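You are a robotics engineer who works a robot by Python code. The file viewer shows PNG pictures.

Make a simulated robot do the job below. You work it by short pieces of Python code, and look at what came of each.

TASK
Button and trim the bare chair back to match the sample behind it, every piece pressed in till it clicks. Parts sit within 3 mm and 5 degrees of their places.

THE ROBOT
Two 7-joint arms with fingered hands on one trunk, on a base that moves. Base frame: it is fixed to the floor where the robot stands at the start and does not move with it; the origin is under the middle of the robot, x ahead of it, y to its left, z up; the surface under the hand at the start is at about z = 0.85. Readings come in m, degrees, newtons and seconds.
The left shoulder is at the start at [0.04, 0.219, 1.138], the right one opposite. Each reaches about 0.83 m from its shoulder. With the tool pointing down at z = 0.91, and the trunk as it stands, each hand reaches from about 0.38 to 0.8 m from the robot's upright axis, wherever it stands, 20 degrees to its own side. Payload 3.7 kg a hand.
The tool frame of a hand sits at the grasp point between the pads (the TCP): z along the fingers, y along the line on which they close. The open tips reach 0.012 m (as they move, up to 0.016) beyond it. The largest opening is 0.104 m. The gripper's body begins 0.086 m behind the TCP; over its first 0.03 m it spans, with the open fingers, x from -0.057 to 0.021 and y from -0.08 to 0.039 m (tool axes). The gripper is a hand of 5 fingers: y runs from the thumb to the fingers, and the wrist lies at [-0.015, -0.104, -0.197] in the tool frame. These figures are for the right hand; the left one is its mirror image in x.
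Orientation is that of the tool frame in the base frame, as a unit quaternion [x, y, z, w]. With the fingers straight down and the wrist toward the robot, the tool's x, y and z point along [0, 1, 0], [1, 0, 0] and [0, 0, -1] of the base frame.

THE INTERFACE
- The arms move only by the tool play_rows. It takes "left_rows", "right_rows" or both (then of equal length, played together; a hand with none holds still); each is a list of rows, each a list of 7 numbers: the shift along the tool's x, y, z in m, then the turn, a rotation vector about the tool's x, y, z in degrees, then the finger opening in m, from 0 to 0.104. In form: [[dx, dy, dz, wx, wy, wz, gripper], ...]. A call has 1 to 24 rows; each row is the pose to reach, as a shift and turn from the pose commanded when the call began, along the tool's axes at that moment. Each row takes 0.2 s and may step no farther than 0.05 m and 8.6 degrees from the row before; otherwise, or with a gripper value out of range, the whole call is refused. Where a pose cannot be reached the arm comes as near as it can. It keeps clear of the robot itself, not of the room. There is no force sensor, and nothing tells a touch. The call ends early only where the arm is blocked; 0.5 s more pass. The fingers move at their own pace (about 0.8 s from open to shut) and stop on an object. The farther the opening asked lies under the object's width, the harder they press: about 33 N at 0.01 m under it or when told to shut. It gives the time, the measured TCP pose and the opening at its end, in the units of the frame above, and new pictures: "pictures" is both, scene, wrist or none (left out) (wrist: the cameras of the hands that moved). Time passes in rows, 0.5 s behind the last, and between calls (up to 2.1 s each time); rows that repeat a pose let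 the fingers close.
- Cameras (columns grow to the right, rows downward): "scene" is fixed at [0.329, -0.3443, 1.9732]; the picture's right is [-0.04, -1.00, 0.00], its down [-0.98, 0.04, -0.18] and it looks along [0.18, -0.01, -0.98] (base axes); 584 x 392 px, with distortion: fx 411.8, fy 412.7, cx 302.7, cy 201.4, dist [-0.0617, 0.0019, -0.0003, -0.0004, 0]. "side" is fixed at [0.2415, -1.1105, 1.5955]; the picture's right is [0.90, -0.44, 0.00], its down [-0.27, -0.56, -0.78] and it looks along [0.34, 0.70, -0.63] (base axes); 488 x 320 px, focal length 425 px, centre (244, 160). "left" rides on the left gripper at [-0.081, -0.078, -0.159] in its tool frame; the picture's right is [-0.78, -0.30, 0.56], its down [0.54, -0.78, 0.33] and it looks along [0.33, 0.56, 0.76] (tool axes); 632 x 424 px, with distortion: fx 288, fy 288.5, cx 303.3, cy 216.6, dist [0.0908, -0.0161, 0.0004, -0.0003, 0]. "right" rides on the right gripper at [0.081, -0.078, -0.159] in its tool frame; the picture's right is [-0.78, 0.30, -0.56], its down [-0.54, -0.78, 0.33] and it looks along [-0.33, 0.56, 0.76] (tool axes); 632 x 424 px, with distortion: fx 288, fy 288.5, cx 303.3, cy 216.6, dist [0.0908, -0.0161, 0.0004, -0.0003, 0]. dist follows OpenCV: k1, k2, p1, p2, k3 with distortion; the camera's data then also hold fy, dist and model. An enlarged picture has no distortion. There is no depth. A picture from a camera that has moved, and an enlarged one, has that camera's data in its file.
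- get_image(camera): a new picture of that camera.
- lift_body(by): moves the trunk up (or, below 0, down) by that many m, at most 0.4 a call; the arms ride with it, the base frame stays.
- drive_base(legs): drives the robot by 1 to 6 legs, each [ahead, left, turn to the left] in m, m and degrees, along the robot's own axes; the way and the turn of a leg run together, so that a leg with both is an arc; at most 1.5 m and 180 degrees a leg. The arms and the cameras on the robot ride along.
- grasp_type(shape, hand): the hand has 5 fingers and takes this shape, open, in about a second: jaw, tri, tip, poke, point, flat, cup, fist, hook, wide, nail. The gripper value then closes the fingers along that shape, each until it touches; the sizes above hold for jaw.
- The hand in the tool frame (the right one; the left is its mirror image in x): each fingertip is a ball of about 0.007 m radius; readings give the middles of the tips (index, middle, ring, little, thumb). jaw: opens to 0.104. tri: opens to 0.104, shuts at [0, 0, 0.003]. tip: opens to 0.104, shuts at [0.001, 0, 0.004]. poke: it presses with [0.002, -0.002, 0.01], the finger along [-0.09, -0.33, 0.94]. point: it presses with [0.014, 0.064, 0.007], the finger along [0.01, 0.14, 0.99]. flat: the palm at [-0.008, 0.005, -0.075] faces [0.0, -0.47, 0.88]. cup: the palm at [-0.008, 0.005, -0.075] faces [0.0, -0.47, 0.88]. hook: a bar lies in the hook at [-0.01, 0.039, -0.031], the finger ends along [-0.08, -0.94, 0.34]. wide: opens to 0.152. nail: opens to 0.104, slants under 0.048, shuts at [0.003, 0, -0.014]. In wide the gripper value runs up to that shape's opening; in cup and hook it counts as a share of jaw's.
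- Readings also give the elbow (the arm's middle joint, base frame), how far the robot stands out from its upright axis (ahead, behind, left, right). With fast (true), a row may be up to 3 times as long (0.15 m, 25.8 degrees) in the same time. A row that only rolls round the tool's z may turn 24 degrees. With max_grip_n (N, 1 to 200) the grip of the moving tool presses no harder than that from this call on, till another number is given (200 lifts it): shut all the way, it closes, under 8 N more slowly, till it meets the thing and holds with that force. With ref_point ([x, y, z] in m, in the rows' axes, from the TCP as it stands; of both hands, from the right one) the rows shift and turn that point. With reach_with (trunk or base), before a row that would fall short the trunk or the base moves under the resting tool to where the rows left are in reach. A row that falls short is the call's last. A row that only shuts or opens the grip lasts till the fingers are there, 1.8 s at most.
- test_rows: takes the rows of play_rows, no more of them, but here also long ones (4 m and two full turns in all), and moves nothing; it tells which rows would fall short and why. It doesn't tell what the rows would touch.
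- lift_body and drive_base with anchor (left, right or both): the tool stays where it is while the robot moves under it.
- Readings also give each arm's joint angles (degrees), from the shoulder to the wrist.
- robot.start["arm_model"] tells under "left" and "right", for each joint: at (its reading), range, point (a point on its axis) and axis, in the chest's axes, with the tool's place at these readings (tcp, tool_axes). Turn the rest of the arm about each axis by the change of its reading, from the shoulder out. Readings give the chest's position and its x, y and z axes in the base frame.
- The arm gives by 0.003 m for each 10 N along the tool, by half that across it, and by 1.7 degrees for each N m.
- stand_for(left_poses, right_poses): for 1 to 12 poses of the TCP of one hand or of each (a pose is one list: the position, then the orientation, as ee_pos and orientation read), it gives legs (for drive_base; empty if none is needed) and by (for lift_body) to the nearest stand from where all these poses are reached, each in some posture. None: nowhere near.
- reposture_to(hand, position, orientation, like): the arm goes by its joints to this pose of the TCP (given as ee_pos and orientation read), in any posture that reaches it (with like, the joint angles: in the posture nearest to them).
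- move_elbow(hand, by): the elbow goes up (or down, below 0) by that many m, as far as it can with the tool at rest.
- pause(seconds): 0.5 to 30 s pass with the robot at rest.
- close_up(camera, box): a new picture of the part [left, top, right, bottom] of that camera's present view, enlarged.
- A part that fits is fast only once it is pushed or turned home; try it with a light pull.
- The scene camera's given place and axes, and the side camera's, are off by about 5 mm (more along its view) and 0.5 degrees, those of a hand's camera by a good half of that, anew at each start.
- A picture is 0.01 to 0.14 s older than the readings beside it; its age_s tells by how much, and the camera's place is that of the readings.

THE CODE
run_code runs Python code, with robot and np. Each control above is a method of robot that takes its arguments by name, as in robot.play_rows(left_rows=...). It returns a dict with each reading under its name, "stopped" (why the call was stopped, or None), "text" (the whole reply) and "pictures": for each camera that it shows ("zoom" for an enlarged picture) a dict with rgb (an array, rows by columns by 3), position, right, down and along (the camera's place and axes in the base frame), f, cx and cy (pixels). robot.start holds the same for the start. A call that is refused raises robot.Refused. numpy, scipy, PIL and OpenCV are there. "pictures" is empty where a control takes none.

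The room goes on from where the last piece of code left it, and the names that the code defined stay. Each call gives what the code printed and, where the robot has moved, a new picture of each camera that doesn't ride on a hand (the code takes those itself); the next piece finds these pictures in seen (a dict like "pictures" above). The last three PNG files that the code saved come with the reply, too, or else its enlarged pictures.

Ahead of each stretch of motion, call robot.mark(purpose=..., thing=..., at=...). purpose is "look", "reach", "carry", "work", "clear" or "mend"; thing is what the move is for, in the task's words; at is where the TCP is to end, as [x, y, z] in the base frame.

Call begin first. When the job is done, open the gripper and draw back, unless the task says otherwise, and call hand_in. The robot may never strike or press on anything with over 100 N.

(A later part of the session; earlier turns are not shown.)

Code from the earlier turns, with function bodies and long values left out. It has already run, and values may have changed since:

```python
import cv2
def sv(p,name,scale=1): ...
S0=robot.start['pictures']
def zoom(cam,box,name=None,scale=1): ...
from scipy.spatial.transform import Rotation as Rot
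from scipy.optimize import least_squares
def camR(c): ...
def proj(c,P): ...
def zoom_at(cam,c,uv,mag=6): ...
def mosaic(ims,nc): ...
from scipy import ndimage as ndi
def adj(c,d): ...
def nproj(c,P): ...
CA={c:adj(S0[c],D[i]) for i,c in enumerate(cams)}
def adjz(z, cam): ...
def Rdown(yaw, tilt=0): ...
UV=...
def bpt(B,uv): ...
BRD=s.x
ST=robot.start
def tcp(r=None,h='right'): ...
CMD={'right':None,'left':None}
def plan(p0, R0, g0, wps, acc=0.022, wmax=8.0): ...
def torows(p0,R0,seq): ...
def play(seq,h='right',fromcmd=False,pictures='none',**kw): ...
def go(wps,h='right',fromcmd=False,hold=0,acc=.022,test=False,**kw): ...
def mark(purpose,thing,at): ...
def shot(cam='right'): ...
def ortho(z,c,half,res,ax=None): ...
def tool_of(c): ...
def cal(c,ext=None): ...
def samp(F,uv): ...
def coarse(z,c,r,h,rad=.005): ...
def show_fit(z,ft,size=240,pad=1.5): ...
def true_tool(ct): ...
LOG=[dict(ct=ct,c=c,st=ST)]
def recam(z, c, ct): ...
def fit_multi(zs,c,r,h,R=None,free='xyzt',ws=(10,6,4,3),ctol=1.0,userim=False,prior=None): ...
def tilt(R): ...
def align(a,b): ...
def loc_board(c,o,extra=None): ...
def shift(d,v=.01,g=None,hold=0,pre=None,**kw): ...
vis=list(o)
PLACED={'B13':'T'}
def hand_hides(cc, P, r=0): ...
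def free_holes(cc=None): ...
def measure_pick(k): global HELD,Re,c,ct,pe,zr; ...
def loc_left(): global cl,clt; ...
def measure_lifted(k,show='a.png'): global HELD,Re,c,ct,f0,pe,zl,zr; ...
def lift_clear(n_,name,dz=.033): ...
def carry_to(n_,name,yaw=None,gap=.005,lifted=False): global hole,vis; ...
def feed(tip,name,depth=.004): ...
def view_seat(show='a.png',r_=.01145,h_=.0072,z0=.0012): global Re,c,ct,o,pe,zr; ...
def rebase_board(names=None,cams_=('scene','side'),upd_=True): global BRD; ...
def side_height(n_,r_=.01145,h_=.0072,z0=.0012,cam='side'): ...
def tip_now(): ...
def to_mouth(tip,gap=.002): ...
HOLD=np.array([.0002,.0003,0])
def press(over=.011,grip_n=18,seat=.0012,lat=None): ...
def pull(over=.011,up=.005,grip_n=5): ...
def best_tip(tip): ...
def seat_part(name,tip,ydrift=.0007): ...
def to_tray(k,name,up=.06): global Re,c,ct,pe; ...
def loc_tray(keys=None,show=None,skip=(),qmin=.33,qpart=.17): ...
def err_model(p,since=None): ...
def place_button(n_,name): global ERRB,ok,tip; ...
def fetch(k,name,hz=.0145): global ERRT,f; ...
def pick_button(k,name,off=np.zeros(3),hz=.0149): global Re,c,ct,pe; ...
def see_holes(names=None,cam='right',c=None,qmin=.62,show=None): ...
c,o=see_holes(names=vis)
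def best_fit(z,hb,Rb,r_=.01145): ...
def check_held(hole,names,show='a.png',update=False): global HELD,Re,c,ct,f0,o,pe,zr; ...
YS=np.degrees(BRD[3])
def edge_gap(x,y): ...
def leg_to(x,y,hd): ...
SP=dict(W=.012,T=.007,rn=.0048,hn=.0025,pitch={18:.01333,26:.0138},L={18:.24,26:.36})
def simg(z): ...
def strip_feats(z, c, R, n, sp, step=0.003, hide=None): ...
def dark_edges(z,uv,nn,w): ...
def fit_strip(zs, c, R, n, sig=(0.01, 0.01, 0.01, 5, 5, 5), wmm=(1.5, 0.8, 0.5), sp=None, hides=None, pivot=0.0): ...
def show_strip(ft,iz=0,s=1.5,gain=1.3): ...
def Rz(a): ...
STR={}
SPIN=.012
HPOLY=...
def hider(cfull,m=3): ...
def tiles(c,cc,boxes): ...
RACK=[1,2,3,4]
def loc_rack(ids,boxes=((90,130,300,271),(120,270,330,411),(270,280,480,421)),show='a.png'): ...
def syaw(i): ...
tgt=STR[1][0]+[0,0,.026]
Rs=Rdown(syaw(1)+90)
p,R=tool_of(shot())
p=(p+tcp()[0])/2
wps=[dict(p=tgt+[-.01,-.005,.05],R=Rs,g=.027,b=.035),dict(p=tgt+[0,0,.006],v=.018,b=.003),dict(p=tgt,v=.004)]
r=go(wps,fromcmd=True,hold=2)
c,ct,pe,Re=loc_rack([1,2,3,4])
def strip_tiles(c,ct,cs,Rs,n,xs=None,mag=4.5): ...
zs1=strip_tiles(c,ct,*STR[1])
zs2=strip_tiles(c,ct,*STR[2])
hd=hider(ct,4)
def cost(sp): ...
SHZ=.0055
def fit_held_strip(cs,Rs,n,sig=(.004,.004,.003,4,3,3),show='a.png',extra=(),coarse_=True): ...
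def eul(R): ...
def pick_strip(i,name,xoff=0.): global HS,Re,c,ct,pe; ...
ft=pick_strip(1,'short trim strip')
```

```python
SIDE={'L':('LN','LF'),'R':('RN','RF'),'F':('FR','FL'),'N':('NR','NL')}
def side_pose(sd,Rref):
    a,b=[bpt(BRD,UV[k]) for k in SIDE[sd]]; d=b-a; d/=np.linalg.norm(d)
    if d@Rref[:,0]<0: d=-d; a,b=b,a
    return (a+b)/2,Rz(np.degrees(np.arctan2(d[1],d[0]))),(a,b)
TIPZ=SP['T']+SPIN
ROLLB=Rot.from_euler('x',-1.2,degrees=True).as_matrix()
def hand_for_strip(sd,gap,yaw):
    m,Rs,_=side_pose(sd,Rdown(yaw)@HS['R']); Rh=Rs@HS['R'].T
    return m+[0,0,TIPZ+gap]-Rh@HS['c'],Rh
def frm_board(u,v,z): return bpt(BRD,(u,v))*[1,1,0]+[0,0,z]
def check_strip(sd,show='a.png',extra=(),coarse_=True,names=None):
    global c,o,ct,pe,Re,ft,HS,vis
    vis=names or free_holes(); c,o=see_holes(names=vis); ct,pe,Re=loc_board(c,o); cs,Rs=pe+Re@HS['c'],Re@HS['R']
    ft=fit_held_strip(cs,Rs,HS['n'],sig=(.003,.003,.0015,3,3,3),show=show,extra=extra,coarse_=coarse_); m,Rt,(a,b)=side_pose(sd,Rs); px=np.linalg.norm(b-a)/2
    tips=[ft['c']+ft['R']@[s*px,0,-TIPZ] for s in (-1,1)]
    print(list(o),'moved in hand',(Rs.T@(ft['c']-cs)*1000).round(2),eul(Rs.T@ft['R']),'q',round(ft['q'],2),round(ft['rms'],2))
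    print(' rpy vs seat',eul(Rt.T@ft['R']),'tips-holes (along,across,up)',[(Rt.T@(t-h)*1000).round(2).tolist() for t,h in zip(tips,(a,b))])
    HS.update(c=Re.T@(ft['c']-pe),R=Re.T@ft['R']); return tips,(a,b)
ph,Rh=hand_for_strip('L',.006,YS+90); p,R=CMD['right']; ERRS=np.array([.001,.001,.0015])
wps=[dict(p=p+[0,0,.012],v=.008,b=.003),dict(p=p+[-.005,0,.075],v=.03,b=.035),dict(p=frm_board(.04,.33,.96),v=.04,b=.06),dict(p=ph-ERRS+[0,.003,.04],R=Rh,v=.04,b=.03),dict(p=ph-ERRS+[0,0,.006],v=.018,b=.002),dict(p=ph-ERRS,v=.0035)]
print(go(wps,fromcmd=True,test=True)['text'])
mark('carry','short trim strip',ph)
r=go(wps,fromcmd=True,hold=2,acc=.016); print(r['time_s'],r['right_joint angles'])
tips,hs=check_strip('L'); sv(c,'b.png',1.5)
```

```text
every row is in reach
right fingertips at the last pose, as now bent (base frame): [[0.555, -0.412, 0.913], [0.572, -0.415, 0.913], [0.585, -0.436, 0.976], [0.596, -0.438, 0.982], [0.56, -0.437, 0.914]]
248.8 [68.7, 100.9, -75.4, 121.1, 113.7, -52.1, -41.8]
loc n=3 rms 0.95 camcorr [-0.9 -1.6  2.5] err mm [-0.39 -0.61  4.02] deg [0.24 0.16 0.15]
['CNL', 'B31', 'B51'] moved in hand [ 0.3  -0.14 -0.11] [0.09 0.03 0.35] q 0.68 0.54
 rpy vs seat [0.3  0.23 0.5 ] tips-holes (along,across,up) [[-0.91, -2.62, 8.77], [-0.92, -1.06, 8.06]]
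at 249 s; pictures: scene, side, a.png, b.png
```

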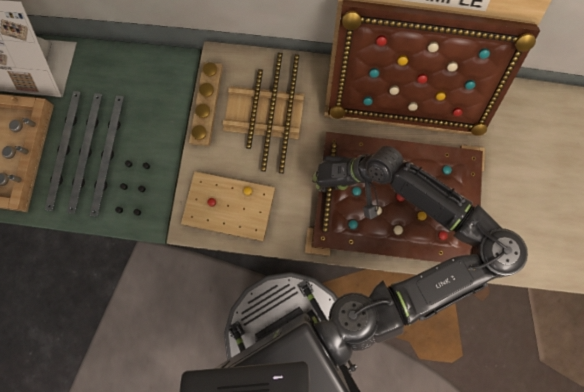

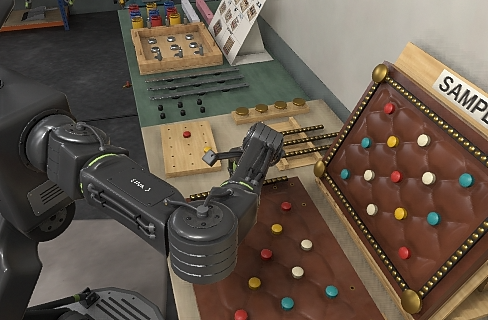

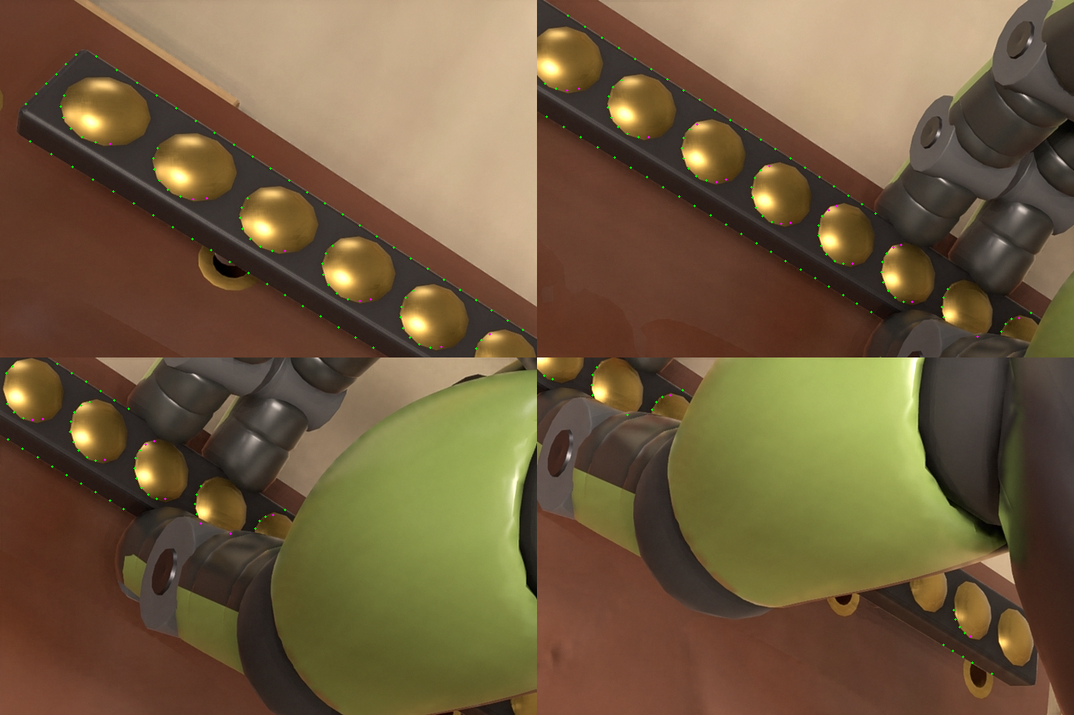

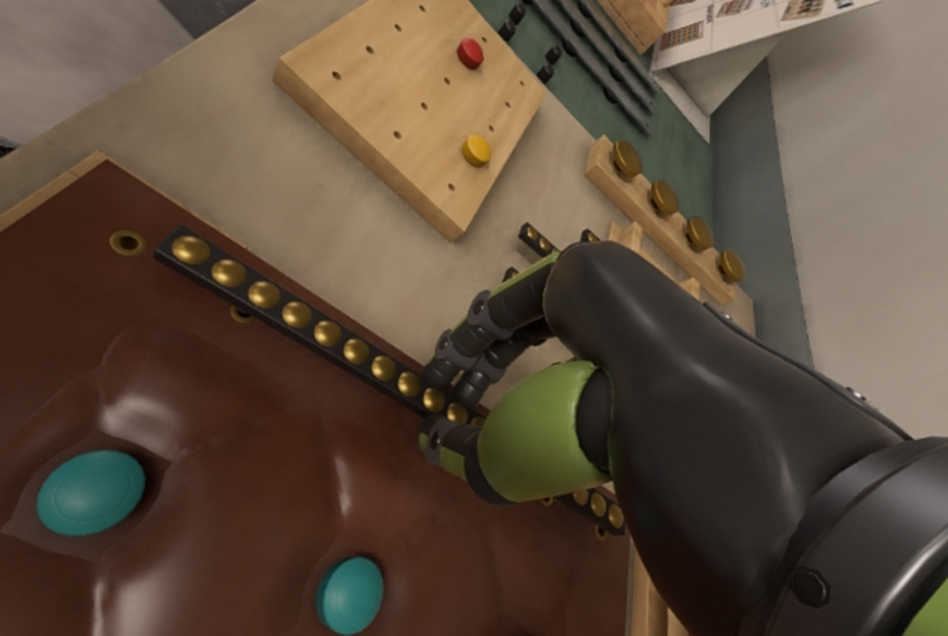

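```python
HPOLY=np.array([(280,245),(292,222),(325,178),(372,160),(415,160),(632,290),(632,424),(462,424),(432,392),(408,322),(340,338),(283,316),(276,285),(318,283),(330,268),(305,272)],np.float32)
def hand_hides(cc,P,r=0):
    uv=proj(cc,P)[0]; return cv2.pointPolygonTest(HPOLY,(float(uv[0]),float(uv[1])),True)>-r
RRING=.00512
def part_ring(z,p,rad=.003,res=.0001):
    im=ortho(z,p,.0075+rad,res); f=ndi.gaussian_filter(im.astype(np.float32),(1.2,1.2,0)); n=im.shape[0]//2
    s=np.clip((f[...,1]-f[...,2])/(f[...,0]+20),0,.45); red=(f[...,0]-f[...,1])/(f[...,0]+20)
    th=np.linspace(0,2*np.pi,72,endpoint=False); d=np.c_[np.cos(th),np.sin(th)]; g=np.arange(-rad/res,rad/res+1,1.5); dd=np.array([(a,b) for a in g for b in g])+n
    def ev(cs,ri=46,ro=57):
        a=cs[:,None]+d[None]*ri; b=cs[:,None]+d[None]*ro
        return np.clip(samp(s,a)-samp(s,b),-.05,.12)*(samp(red,b)>.22)*(samp(red,a)>.05)
    c0=dd[ev(dd).sum(1).argmax()]; good=ev(c0[None])[0]>.06
    rs=np.arange(43,60,.5); pr=samp(s,c0+d[:,None,:]*rs[None,:,None]); j=(-ndi.gaussian_filter1d(pr,3,axis=1,order=1)).argmax(1); good&=(j>2)&(j<len(rs)-3)
    if good.sum()<14: return None,0,im
    E=(c0+d*rs[j][:,None])[good]; s_=least_squares(lambda x:np.linalg.norm(E-x,axis=1)-RRING/res,c0,loss='cauchy')
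    q=(np.abs(s_.fun)<2).sum()/72; im=im.copy(); cv2.circle(im,(int(round(s_.x[0])),int(round(s_.x[1]))),51,(0,255,0) if q>.25 else (255,0,0),1)
    return p+np.r_[(s_.x-n)*res,0],q,im
def loc_board2(show=None,skip=()):
    global c,o
    c=shot(); cc=adj(cal(c),np.array([0,.001,.002,0,0,0])); Z={}; sig={}; ct=cc
    for k in UV:
        if k in skip or (k in PLACED and k[0]!='B'): continue
        p=bpt(BRD,UV[k]); q=(p-cc['position'])@camR(cc)
        if q[2]<.05 or np.hypot(q[0],q[1])/q[2]>1.25: continue
        uv=proj(cc,p+[0,0,.005*(k in PLACED)])[0]; m=(.011 if k in PLACED else .002)*288/q[2]
        if m<uv[0]<632-m and m<uv[1]<424-m and not hand_hides(cc,p+[0,0,.005*(k in PLACED)],m*.3 if k in PLACED else -3): Z[k]=zoom_at('right',c,uv,6 if q[2]>.15 else 4)
    for rad in (.004,.0012):
        o={}; ims=[]
        for k,z in Z.items():
            z2=recam(z,c,ct); p=bpt(BRD,UV[k])
            if k in PLACED:
                p=p+[0,0,.00138]; st=coarse(z2,p,.01145,.0077,rad); f=fit_multi([z2],st,.01145,.0072,free='xy',userim=True,ws=(6,4,3))[0]; z['F']=z2['F']; ims.append(show_fit(z2,f,150))
                if f['q']>.55 and np.linalg.norm(f['c']-p)<.005: o[k]=nproj(z2,f['c']-[0,0,.00138])[0]; sig[k]=.0002
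            else:
                pp,q,im=part_ring(z2,p,rad); ims.append(cv2.resize(im,(150,150)))
                if q>(.3 if rad>.002 else .22): o[k]=nproj(z2,pp)[0]; sig[k]=.00006 if q>.7 else .0001 if q>.4 else .00018
        ks=list(o); P=np.array([bpt(BRD,UV[k]) for k in ks]); nn=np.array([o[k] for k in ks]); sg=np.array([sig[k] for k in ks])/((P-cc['position'])@camR(cc))[:,2]
        s=least_squares(lambda d:np.r_[((nproj(adj(cc,d),P)-nn)/sg[:,None]).ravel(),d[:3]/.0015,d[3:]/np.radians([.15,.15,.25])],np.zeros(6),x_scale=.001,loss='soft_l1'); ct=adj(cc,s.x)
    pe,Re=true_tool(ct); LOG.append(dict(ct=ct,c=c,st=ST,cmd=CMD['right']))
    if show: sv(mosaic(ims,7),show)
    print('loc',ks,'rms %.2f'%np.sqrt(np.mean(s.fun[:-6]**2)),'camcorr',(s.x[:3]*1000).round(1),*(('err',((pe-CMD['right'][0])*1000).round(2),Rot.from_matrix(Re@CMD['right'][1].T).as_rotvec(degrees=True).round(2)) if CMD['right'] is not None else ()))
    return ct,pe,Re
dat=rebase_board(['CFR','RF','FR','CNR','RN','NR','CNL','CFL','NL','FL'])
ct,pe,Re=loc_board2('c.png')
def fixed_views(cs,Rs,n,cams_=('scene','side')):
    L=SP['L'][n]; out=[]
    for cam in cams_:
        for s in (-1,1):
            uv=proj(CA[cam],cs+Rs@[s*(L/2-.035),0,0])[0]; H,W=S0[cam]['rgb'].shape[:2]
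            if 5<uv[0]<W-5 and 5<uv[1]<H-5: out.append(adjz(zoom_at(cam,S0[cam],uv),cam))
    return out
def report(ft,sd):
    m,Rt,(a,b)=side_pose(sd,ft['R']); px=np.linalg.norm(b-a)/2; tips=[ft['c']+ft['R']@[s*px,0,-TIPZ] for s in (-1,1)]
    print(' q %.2f rms %.2f'%(ft['q'],ft['rms']),'rpy',eul(Rt.T@ft['R']),'tips-holes (along,across,up)',[(Rt.T@(t-h)*1000).round(2).tolist() for t,h in zip(tips,(a,b))]); return tips,(a,b)
cs,Rs=pe+Re@HS['c'],Re@HS['R']
ft=fit_held_strip(cs,Rs,18,sig=(.003,.003,.0015,3,3,3),show=None,coarse_=False); report(ft,'L')
fv=fixed_views(cs,Rs,18); f2=fit_strip(fv,ft['c'],ft['R'],18,sig=(.003,.003,.003,.3,3,3),wmm=(1.5,1,.8)); report(f2,'L')
sv(mosaic([cv2.resize(show_strip(f2,j,1.),(584,391)) for j in range(len(f2['dat']))],2),'a.png')
```

```text
board n 11 shift from start mm [-1.95  0.1 ] deg -0.097 rms mm 0.16
loc ['CFL', 'CNL', 'LF', 'LN', 'B31', 'B51'] rms 0.42 camcorr [-1.5 -2.3  0.6] err [-0.41 -0.47  4.44] [ 0.18 -0.04  0.14]
 q 0.75 rms 0.48 rpy [ 0.54 -0.03  0.45] tips-holes (along,across,up) [[-0.88, -2.49, 8.94], [-0.88, -1.08, 9.04]]
 q 0.44 rms 0.73 rpy [ 0.54 -0.11  0.42] tips-holes (along,across,up) [[-0.42, -2.36, 8.51], [-0.43, -1.05, 8.86]]
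at 249 s; pictures: c.png, a.png
```

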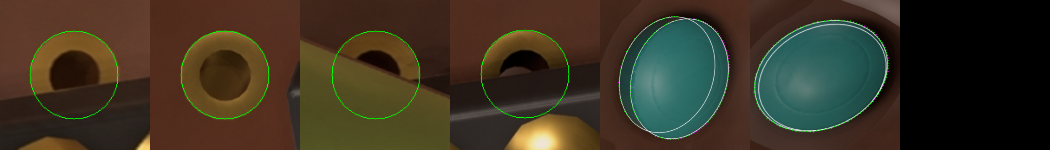

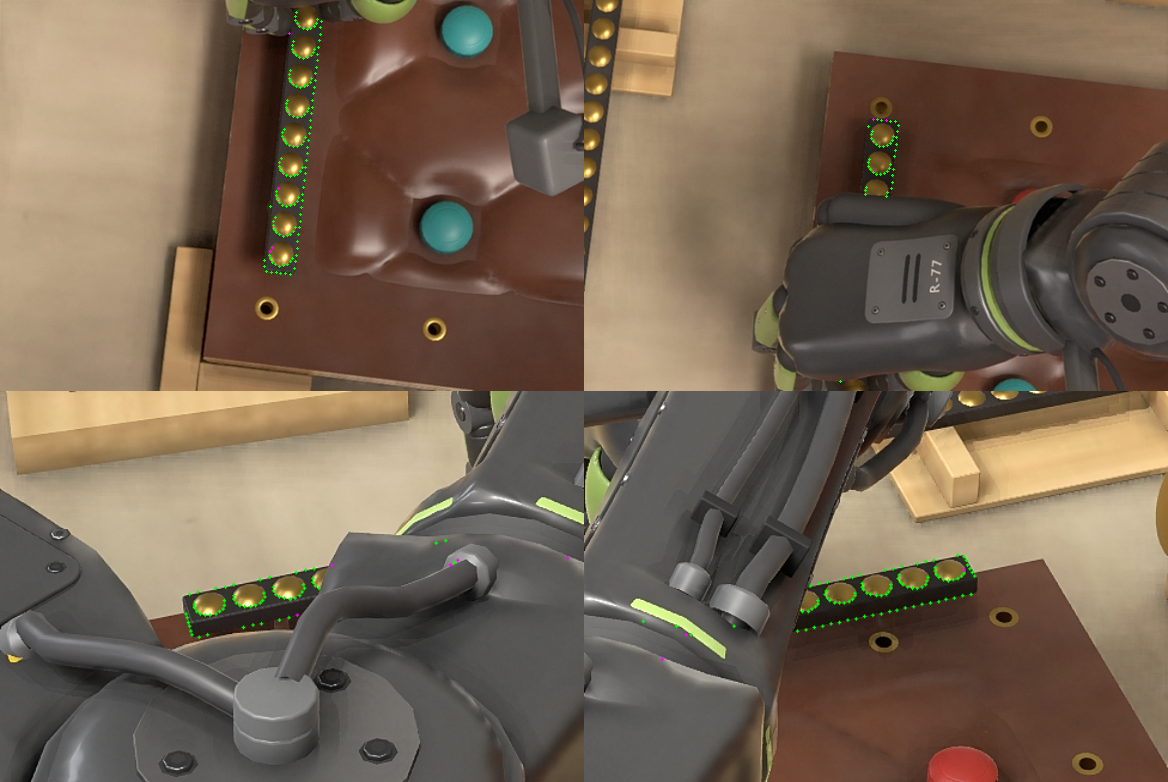

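```python
def strip_correct(ft,sd,gap,lat_gain=1.,v=.003,hold=1,pre=False):
    m,Rt,_=side_pose(sd,ft['R']); dR=Rt@ft['R'].T; rv=Rt.T@Rot.from_matrix(dR).as_rotvec(); rv[0]=0; dR=Rot.from_rotvec(Rt@rv).as_matrix()
    mid=ft['c']+ft['R']@[0,0,-TIPZ]; d=m+[0,0,gap]-mid; d[:2]*=lat_gain; p,R=CMD['right']
    p2=p+d+(dR@(pe-mid)-(pe-mid)); wps=[dict(p=p2,R=dR@R,v=v)]
    if pre: wps=[dict(p=np.r_[p2[:2],p[2]-.0005],R=dR@R,v=v,b=.001),dict(p=p2,v=v)]
    r=go(wps,fromcmd=True,hold=hold); print('t',r['time_s'])
def check_strip(sd,show='a.png',coarse_=False,fixed=True,sig=(.003,.003,.0015,3,3,3)):
    global ct,pe,Re,ft,HS,f2
    ct,pe,Re=loc_board2('c.png'); cs,Rs=pe+Re@HS['c'],Re@HS['R']; n=HS['n']
    ft=fit_held_strip(cs,Rs,n,sig=sig,show=show,coarse_=coarse_)
    print('moved in hand',(Rs.T@(ft['c']-cs)*1000).round(2),eul(Rs.T@ft['R'])); out=report(ft,sd); HS.update(c=Re.T@(ft['c']-pe),R=Re.T@ft['R'])
    if fixed:
        f2=fit_strip(fixed_views(ft['c'],ft['R'],n),ft['c'],ft['R'],n,sig=(.003,.003,.002,.1,2,3),wmm=(1.5,1,.8)); report(f2,sd)
        sv(mosaic([cv2.resize(show_strip(f2,j,1.),(584,391)) for j in range(len(f2['dat']))],2),'b.png',.8)
    return out
HS.update(c=Re.T@(ft['c']-pe),R=Re.T@ft['R'])
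ft['c']=ft['c']+ft['R']@[.0002,0,0]
strip_correct(ft,'L',.003); tips,hs=check_strip('L')
```

```text
t 249.7
loc ['CFL', 'CNL', 'LF', 'LN', 'B51'] rms 0.35 camcorr [-0.5 -1.6  1.1] err [-1.2   0.79  3.36] [0.15 0.09 0.07]
moved in hand [ 0.13 -0.05  0.05] [-0.01  0.07  0.53]
 q 0.75 rms 0.53 rpy [0.49 0.19 0.46] tips-holes (along,across,up) [[-1.11, 0.33, 2.27], [-1.12, 1.77, 1.68]]
 q 0.43 rms 0.75 rpy [0.49 0.15 0.45] tips-holes (along,across,up) [[-0.71, 0.48, 1.72], [-0.72, 1.89, 1.26]]
at 250 s; pictures: scene, side, c.png, a.png, b.png
```

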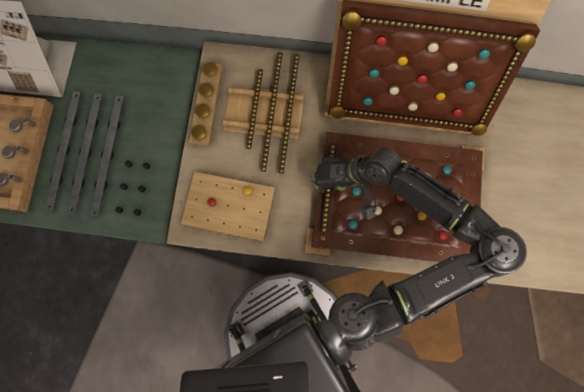

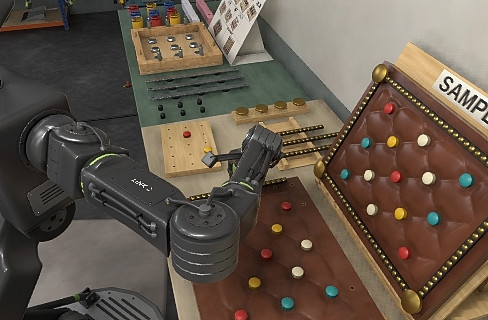

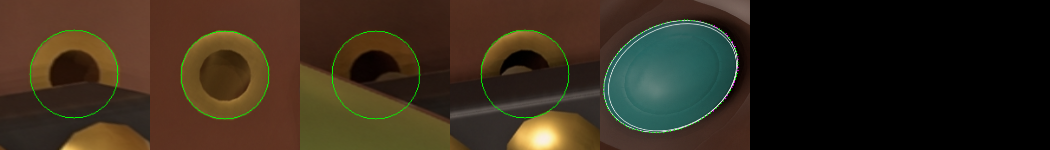

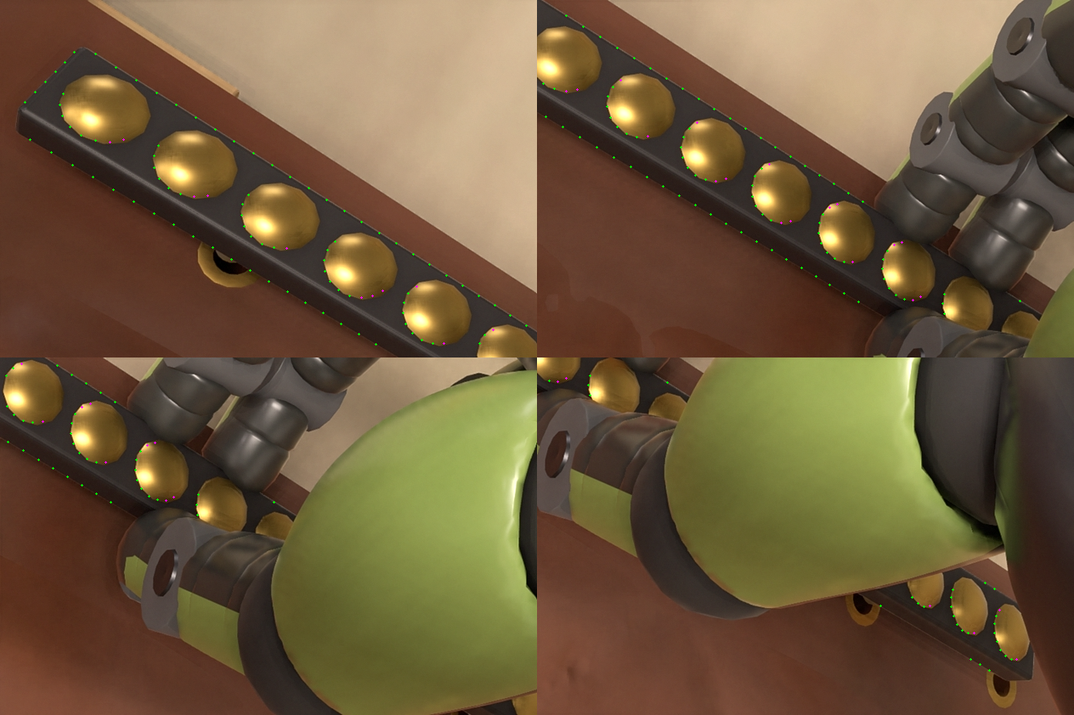

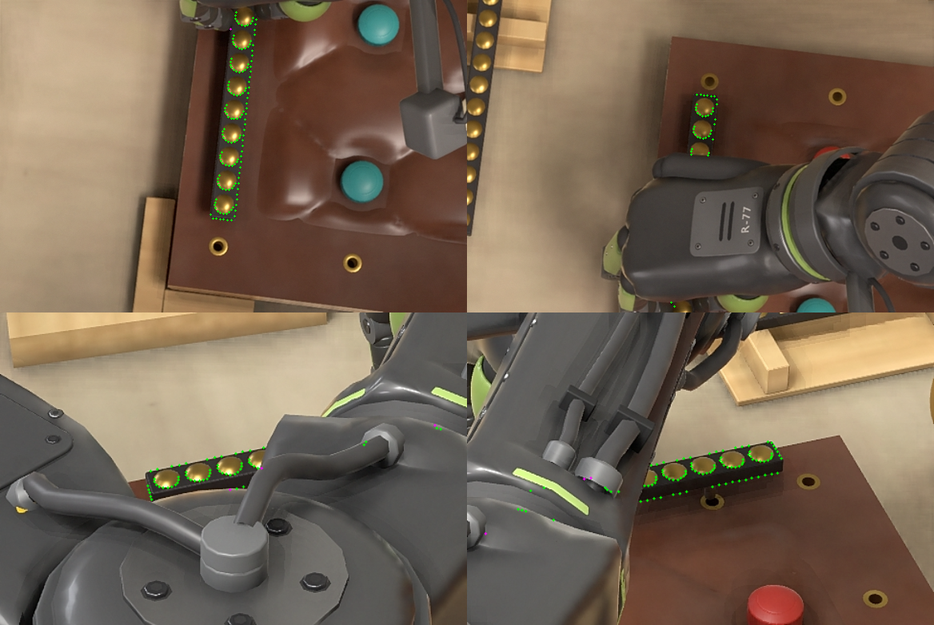

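```python
def blend(ft,f2,w=.4):
    g=dict(ft); g['c']=ft['c']*(1-w)+f2['c']*w; g['R']=ft['R']@Rot.from_rotvec(Rot.from_matrix(ft['R'].T@f2['R']).as_rotvec()*w).as_matrix(); return g
strip_correct(blend(ft,f2),'L',.001); tips,hs=check_strip('L')
```

```text
t 250.3
loc ['CFL', 'CNL', 'LF', 'LN', 'B31', 'B51'] rms 0.36 camcorr [-0.9 -0.4  0.9] err [-0.75  1.07  2.25] [0.27 0.29 0.02]
moved in hand [ 0.   -0.02  0.02] [ 0.02 -0.01 -0.01]
 q 0.74 rms 0.51 rpy [ 0.59  0.22 -0.05] tips-holes (along,across,up) [[0.15, 0.4, 0.45], [0.15, 0.23, -0.25]]
 q 0.41 rms 0.77 rpy [ 0.59  0.2  -0.05] tips-holes (along,across,up) [[0.58, 0.57, -0.14], [0.58, 0.41, -0.77]]
at 250 s; pictures: scene, side, c.png, a.png, b.png
```

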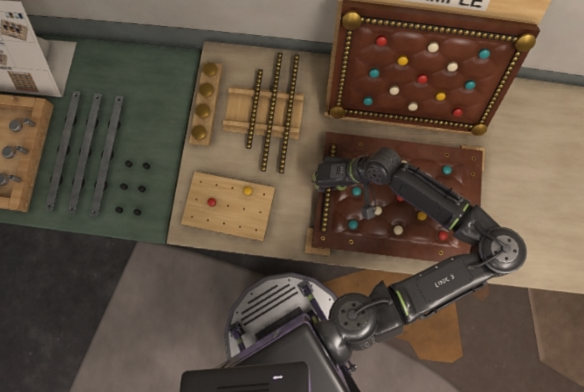

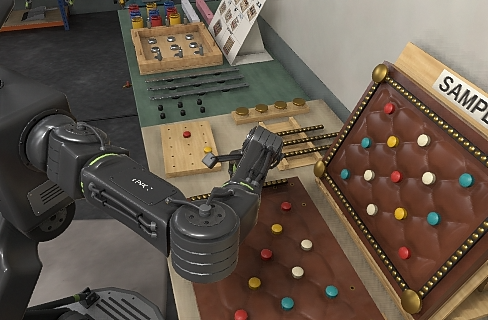

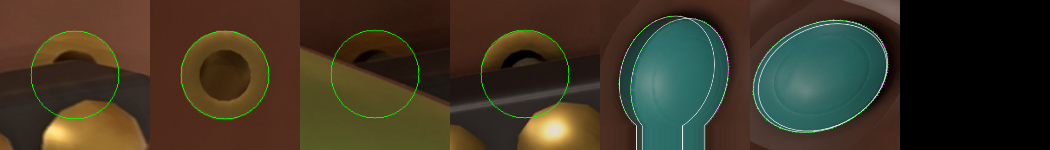

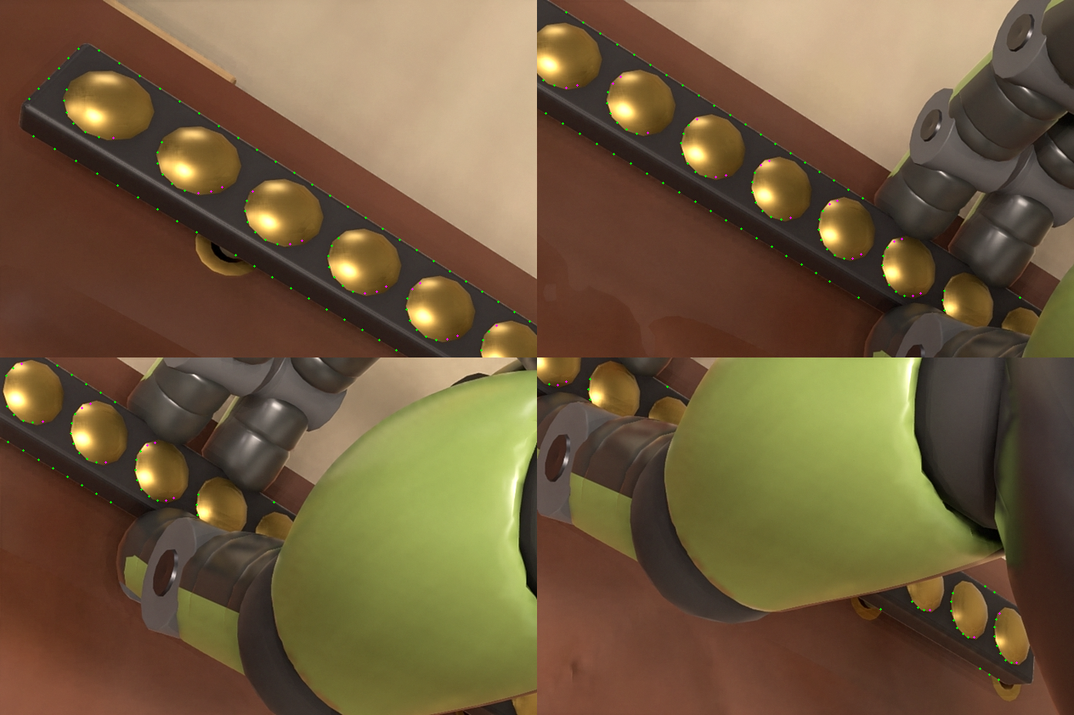

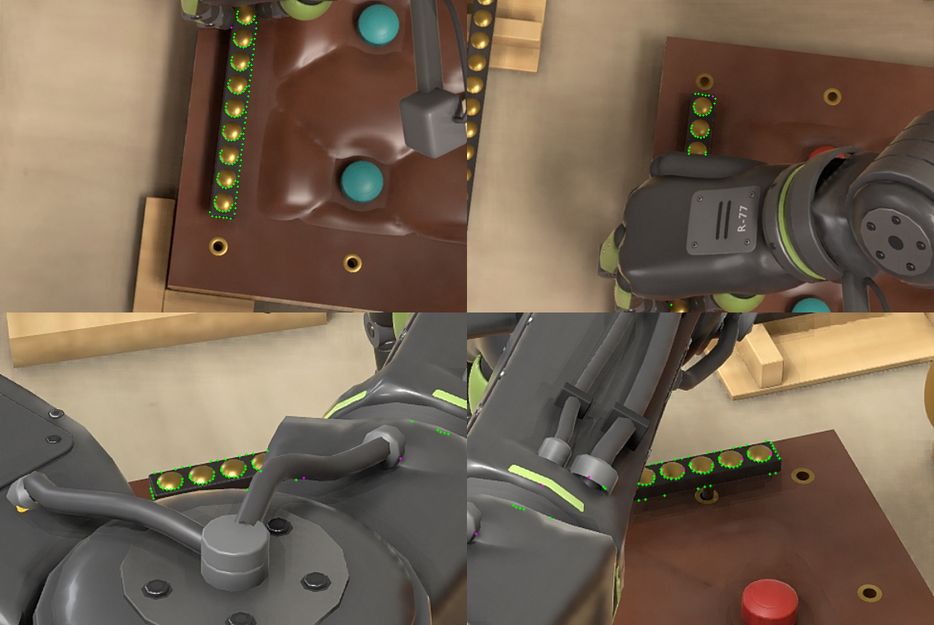

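```python
mark('work','short trim strip',bpt(BRD,(0,.195))+[0,0,.0165])
g=blend(ft,f2); m,Rt,_=side_pose('L',g['R']); mid=g['c']+g['R']@[0,0,-TIPZ]; d=m-mid
r=shift([d[0]*.7,d[1]*.7,-(pe[2]-BRD[2]-.0165)],v=.003,hold=1); tips,hs=check_strip('L'); print(pe[2]-BRD[2])
```

```text
loc ['CFL', 'CNL', 'B51'] rms 0.10 camcorr [-0.8 -0.2  1.6] err [-0.28  0.85  2.68] [0.16 0.37 0.1 ]
moved in hand [-0.09  0.01  0.01] [0.   0.17 0.01]
 q 0.73 rms 0.52 rpy [0.48 0.45 0.03] tips-holes (along,across,up) [[0.26, -0.18, -6.06], [0.25, -0.09, -7.47]]
 q 0.36 rms 0.78 rpy [0.48 0.17 0.02] tips-holes (along,across,up) [[0.64, 0.06, -6.81], [0.64, 0.11, -7.36]]
0.016928516661802284
at 251 s; pictures: scene, side, c.png, a.png, b.png
```

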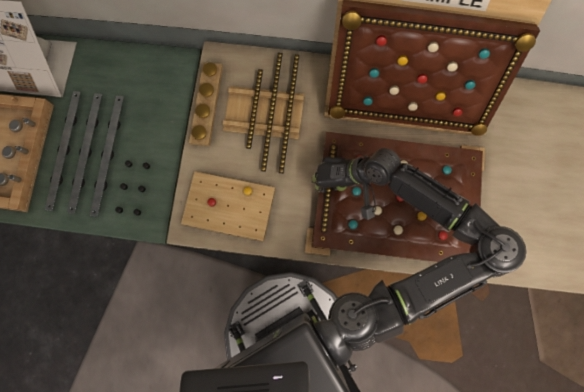

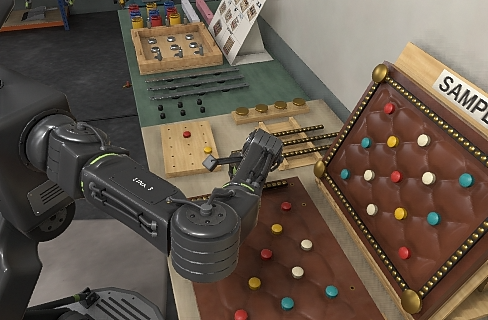

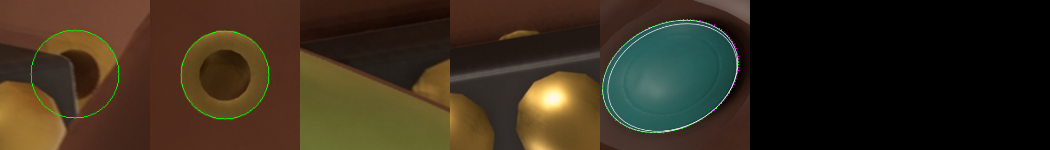

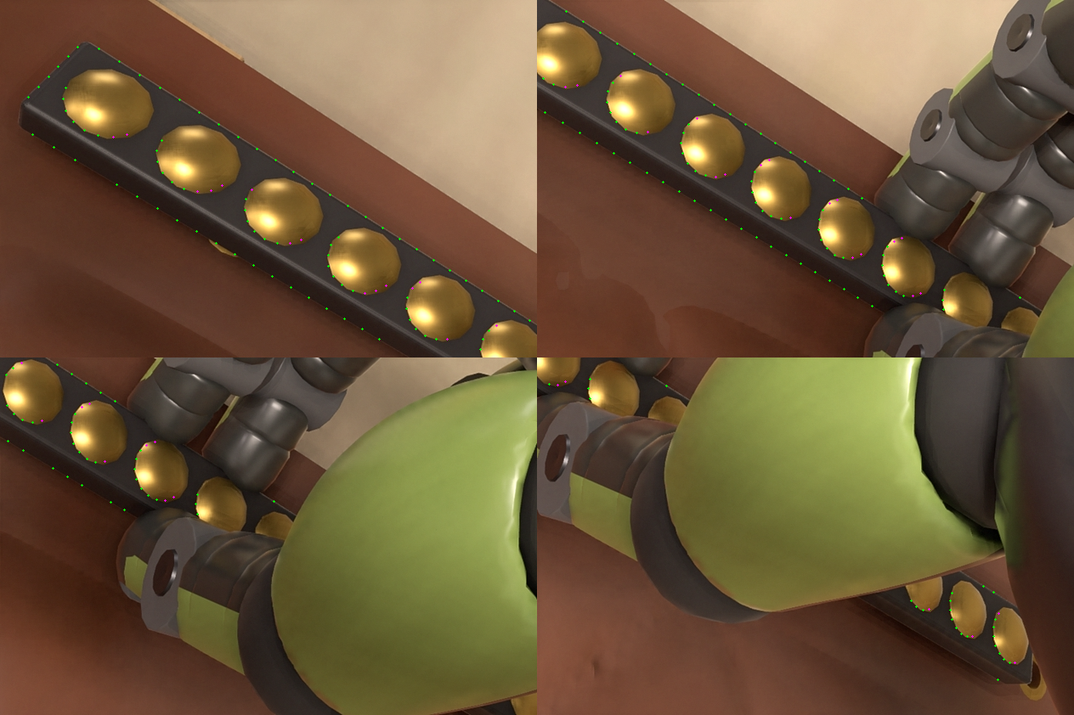

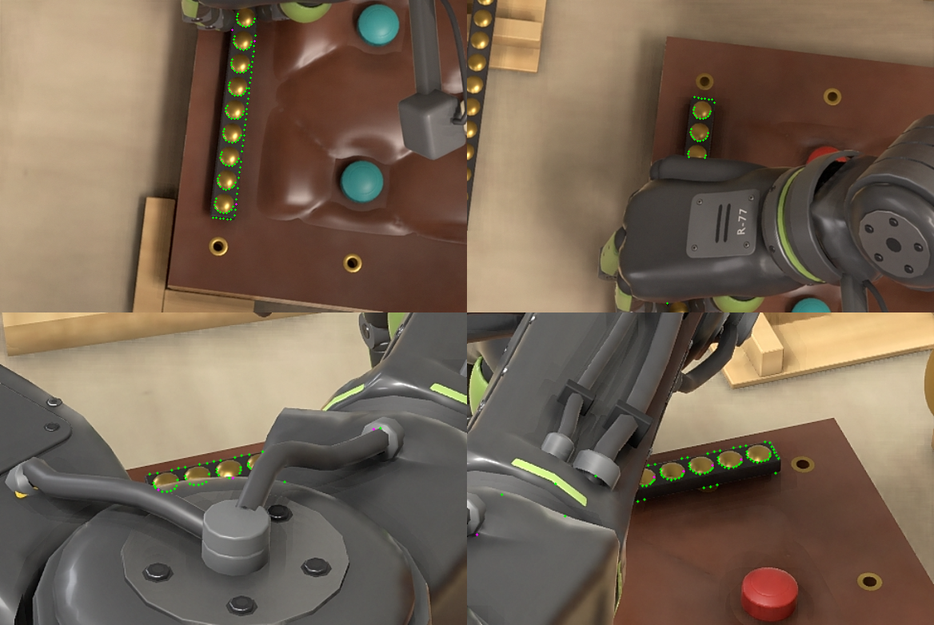

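```python
def seat_strip_pose(sd,z=.008):
    m,Rt,_=side_pose(sd,Re@HS['R']); return m+[0,0,z],Rt
def see_seated_strip(sd,n,z=.008,hand=True,fixed=True,show='a.png'):
    global ct,pe,Re
    cs,Rt=seat_strip_pose(sd,z); px=.09 if n==18 else .12; out=None
    def rep(tag,f):
        e=[Rt.T@(f['c']+f['R']@[s*px,0,0]-(cs+Rt@[s*px,0,0]))+[0,0,z] for s in (-1,1)]
        print(' ',tag,'q %.2f rms %.2f'%(f['q'],f['rms']),'top at pins (along,across,height)',[(a*1000).round(2).tolist() for a in e],'roll',eul(Rt.T@f['R'])[0]); return e
    if hand:
        ct,pe,Re=loc_board2('c.png'); f=fit_held_strip(cs,Rt,n,sig=(.001,.001,.003,2,1,.5),show=show,coarse_=False); out=rep('hand',f)
    if fixed:
        f=fit_strip(fixed_views(cs,Rt,n),cs,Rt,n,sig=(.001,.001,.003,.1,1,.5),wmm=(2,1,.8)); o2=rep('fixed',f); out=out or o2
        if not hand and show: sv(mosaic([cv2.resize(show_strip(f,j,1.),(584,391)) for j in range(len(f['dat']))],2),show,.8)
    return out
EF=pe-CMD['right'][0]; p,R=CMD['right']
def over_pin(k,h): return bpt(BRD,UV[k])+[0,0,h]-CMD['right'][1]@np.array([0,.001,0])-EF
wps=[dict(p=p+[0,0,.0005],g=.024,v=.0003),dict(p=p+[0,0,.022],g=.024,v=.012,b=.008),dict(p=over_pin('LN',.041),g=0,v=.03,b=.006),dict(p=over_pin('LN',.032),v=.008)]
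seq=[(p,R,.024),(p,R,.024)]+plan(p,R,.024,wps[1:])
print(robot.test_rows(right_rows=torows(p,R,seq))['text'])
mark('reach','short trim strip, over its near pin',bpt(BRD,UV['LN'])+[0,0,.024])
r=play(seq+[seq[-1]],fromcmd=True,max_grip_n=15); print(r['time_s'],r['right_fingertips'],r['right_joint angles'])
e=see_seated_strip('L',18,z=.009); print((pe-bpt(BRD,UV['LN']))*1000)
```

```text
every row is in reach
right fingertips at the last pose, as now bent (base frame): [[0.467, -0.399, 0.914], [0.485, -0.402, 0.914], [0.498, -0.419, 0.984], [0.509, -0.422, 0.989], [0.472, -0.423, 0.915]]
254.3 [[0.0074, 0.003, 0.0037], [-0.0088, 0.0026, 0.0029], [-0.0249, -0.0077, -0.0569], [-0.0362, -0.0076, -0.0644], [-0.0006, -0.0049, 0.0021]] [71.4, 110.1, -81.4, 140.4, 104.4, -45.5, -29.4]
loc ['CNL', 'NL', 'B51'] rms 0.24 camcorr [-1.3 -0.6  0.1] err [-0.01  1.52  2.89] [0.03 0.16 0.02]
  hand q 0.57 rms 0.47 top at pins (along,across,height) [[-0.68, -0.22, 8.3], [-0.68, -0.46, 8.38]] roll 0.06
  fixed q 0.52 rms 0.65 top at pins (along,across,height) [[0.02, 0.22, 7.43], [0.02, -0.25, 7.98]] roll 0.0
[ 0.10731867 -0.31596856 32.20542682]
at 254 s; pictures: scene, side, c.png, a.png
```

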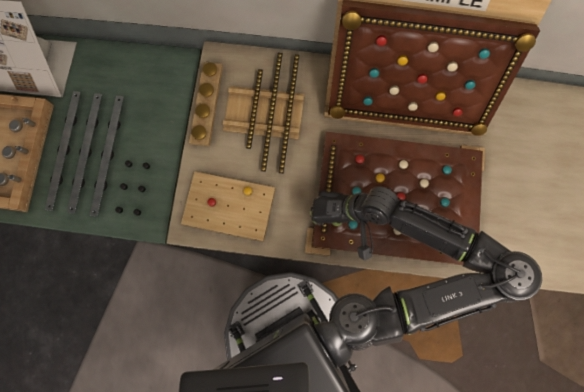

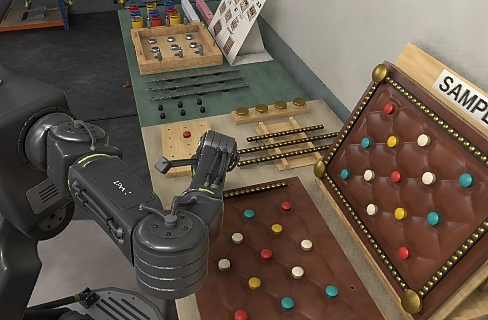

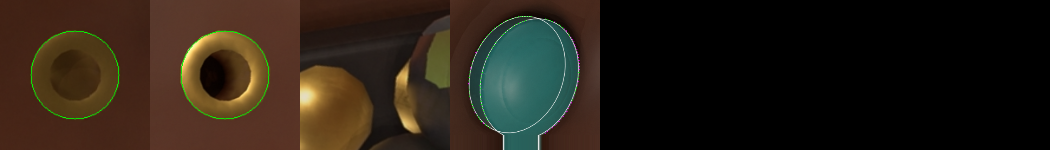

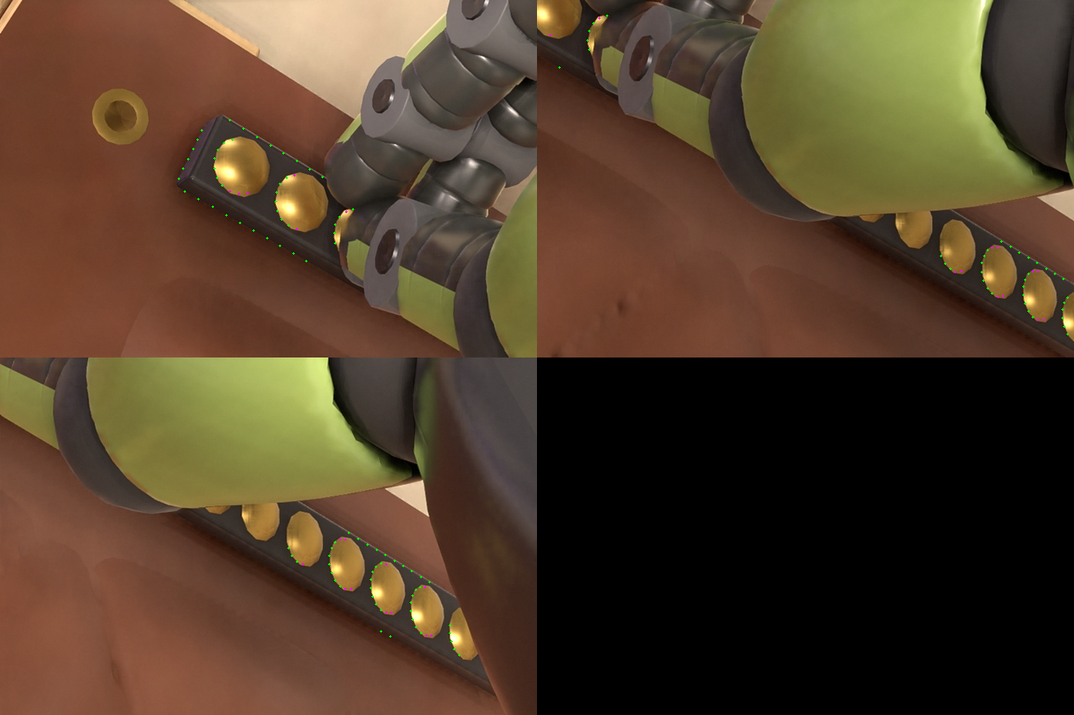

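```python
mark('work','short trim strip, near pin',bpt(BRD,UV['LN'])+[0,0,.023])
r=go([dict(p=CMD['right'][0]+[0,0,-.007],v=.006,b=.001),dict(p=CMD['right'][0]+[0,0,-.0200],v=.004)],fromcmd=True,hold=2); print(r['time_s'],r['right_fingertips'])
e=see_seated_strip('L',18,z=.008); print((pe-bpt(BRD,UV['LN']))*1000)
```

```text
255.8 [[0.0071, 0.0016, 0.0028], [-0.0085, 0.0003, 0.0033], [-0.025, -0.0057, -0.0615], [-0.0362, -0.007, -0.0675], [0.0003, -0.0061, 0.0032]]
loc ['CNL', 'NL'] rms 0.02 camcorr [-0.2 -0.4 -0.1] err [-1.97  2.68 13.62] [ 0.46 -0.39 -0.04]
  hand q 0.66 rms 0.47 top at pins (along,across,height) [[-0.64, -0.12, 7.07], [-0.65, -0.06, 7.71]] roll 0.3
  fixed q 0.56 rms 0.66 top at pins (along,across,height) [[0.12, 0.14, 6.21], [0.12, -0.12, 7.12]] roll 0.0
[-1.8498867   0.84210447 22.9388075 ]
at 256 s; pictures: scene, side, c.png, a.png
```

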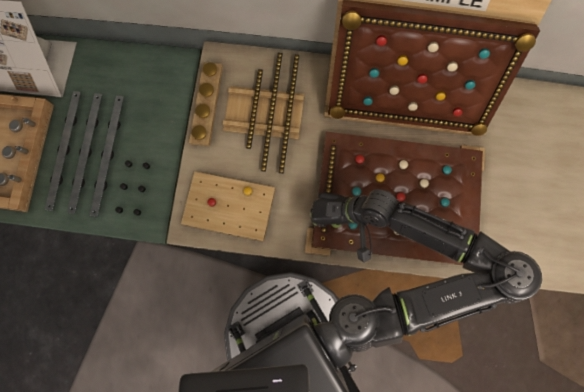

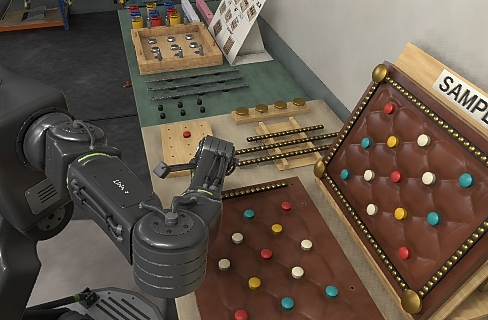

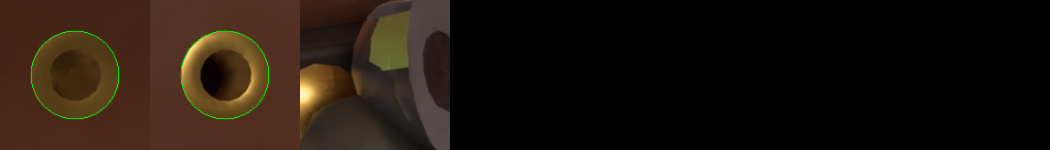

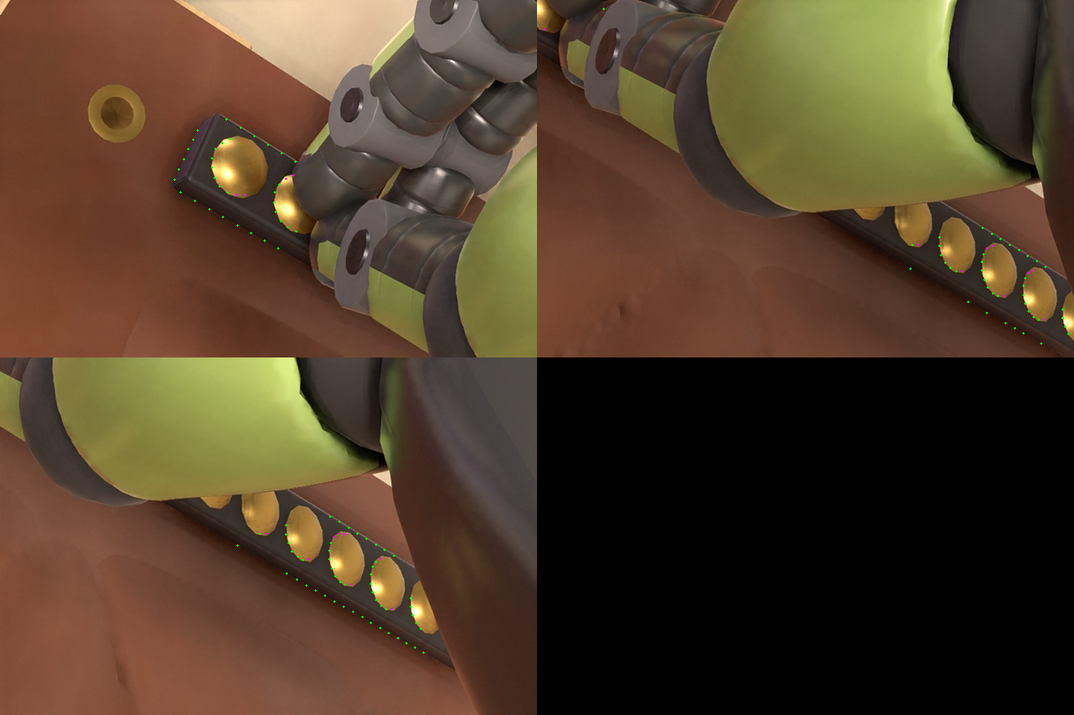

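```python
EF=np.array([-.0003,.0012,.0028])
def press_pin(k,name,over=.011,top=.023):
    p,R=CMD['right']; up=p.copy(); up[2]=BRD[2]+.040-EF[2]
    mark('work',name,bpt(BRD,UV[k])+[0,0,top])
    wps=[dict(p=up,v=.014,b=.007),dict(p=over_pin(k,.040),v=.045,b=.008),dict(p=over_pin(k,.027),v=.008,b=.001),dict(p=over_pin(k,top-over),v=.004)]
    t=go(wps,fromcmd=True,test=True)['text']
    if not t.startswith('every'): print(t); raise RuntimeError('reach')
    r=go(wps,fromcmd=True,hold=2); print('pressed',k,r['time_s'],r['right_joint angles'])
press_pin('LF','short trim strip, far pin')
e=see_seated_strip('L',18,z=.007); print((pe-bpt(BRD,UV['LF']))*1000)
```

```text
pressed LF 258.7 [69.9, 89.5, -75.9, 99.6, 117.4, -57.3, -51.7]
loc ['B31'] rms 0.03 camcorr [-0.6 -0.4  0. ] err [-0.87  3.97 14.44] [ 0.72 -0.14 -0.16]
  hand q 0.72 rms 0.59 top at pins (along,across,height) [[0.44, -0.1, 7.6], [0.44, -0.5, 7.03]] roll 1.42
  fixed q 0.30 rms 0.74 top at pins (along,across,height) [[-0.01, -0.01, 6.89], [-0.01, -0.28, 6.99]] roll -0.0
[-0.73302787  1.7866487  23.63611853]
at 259 s; pictures: scene, side, c.png, a.png
```

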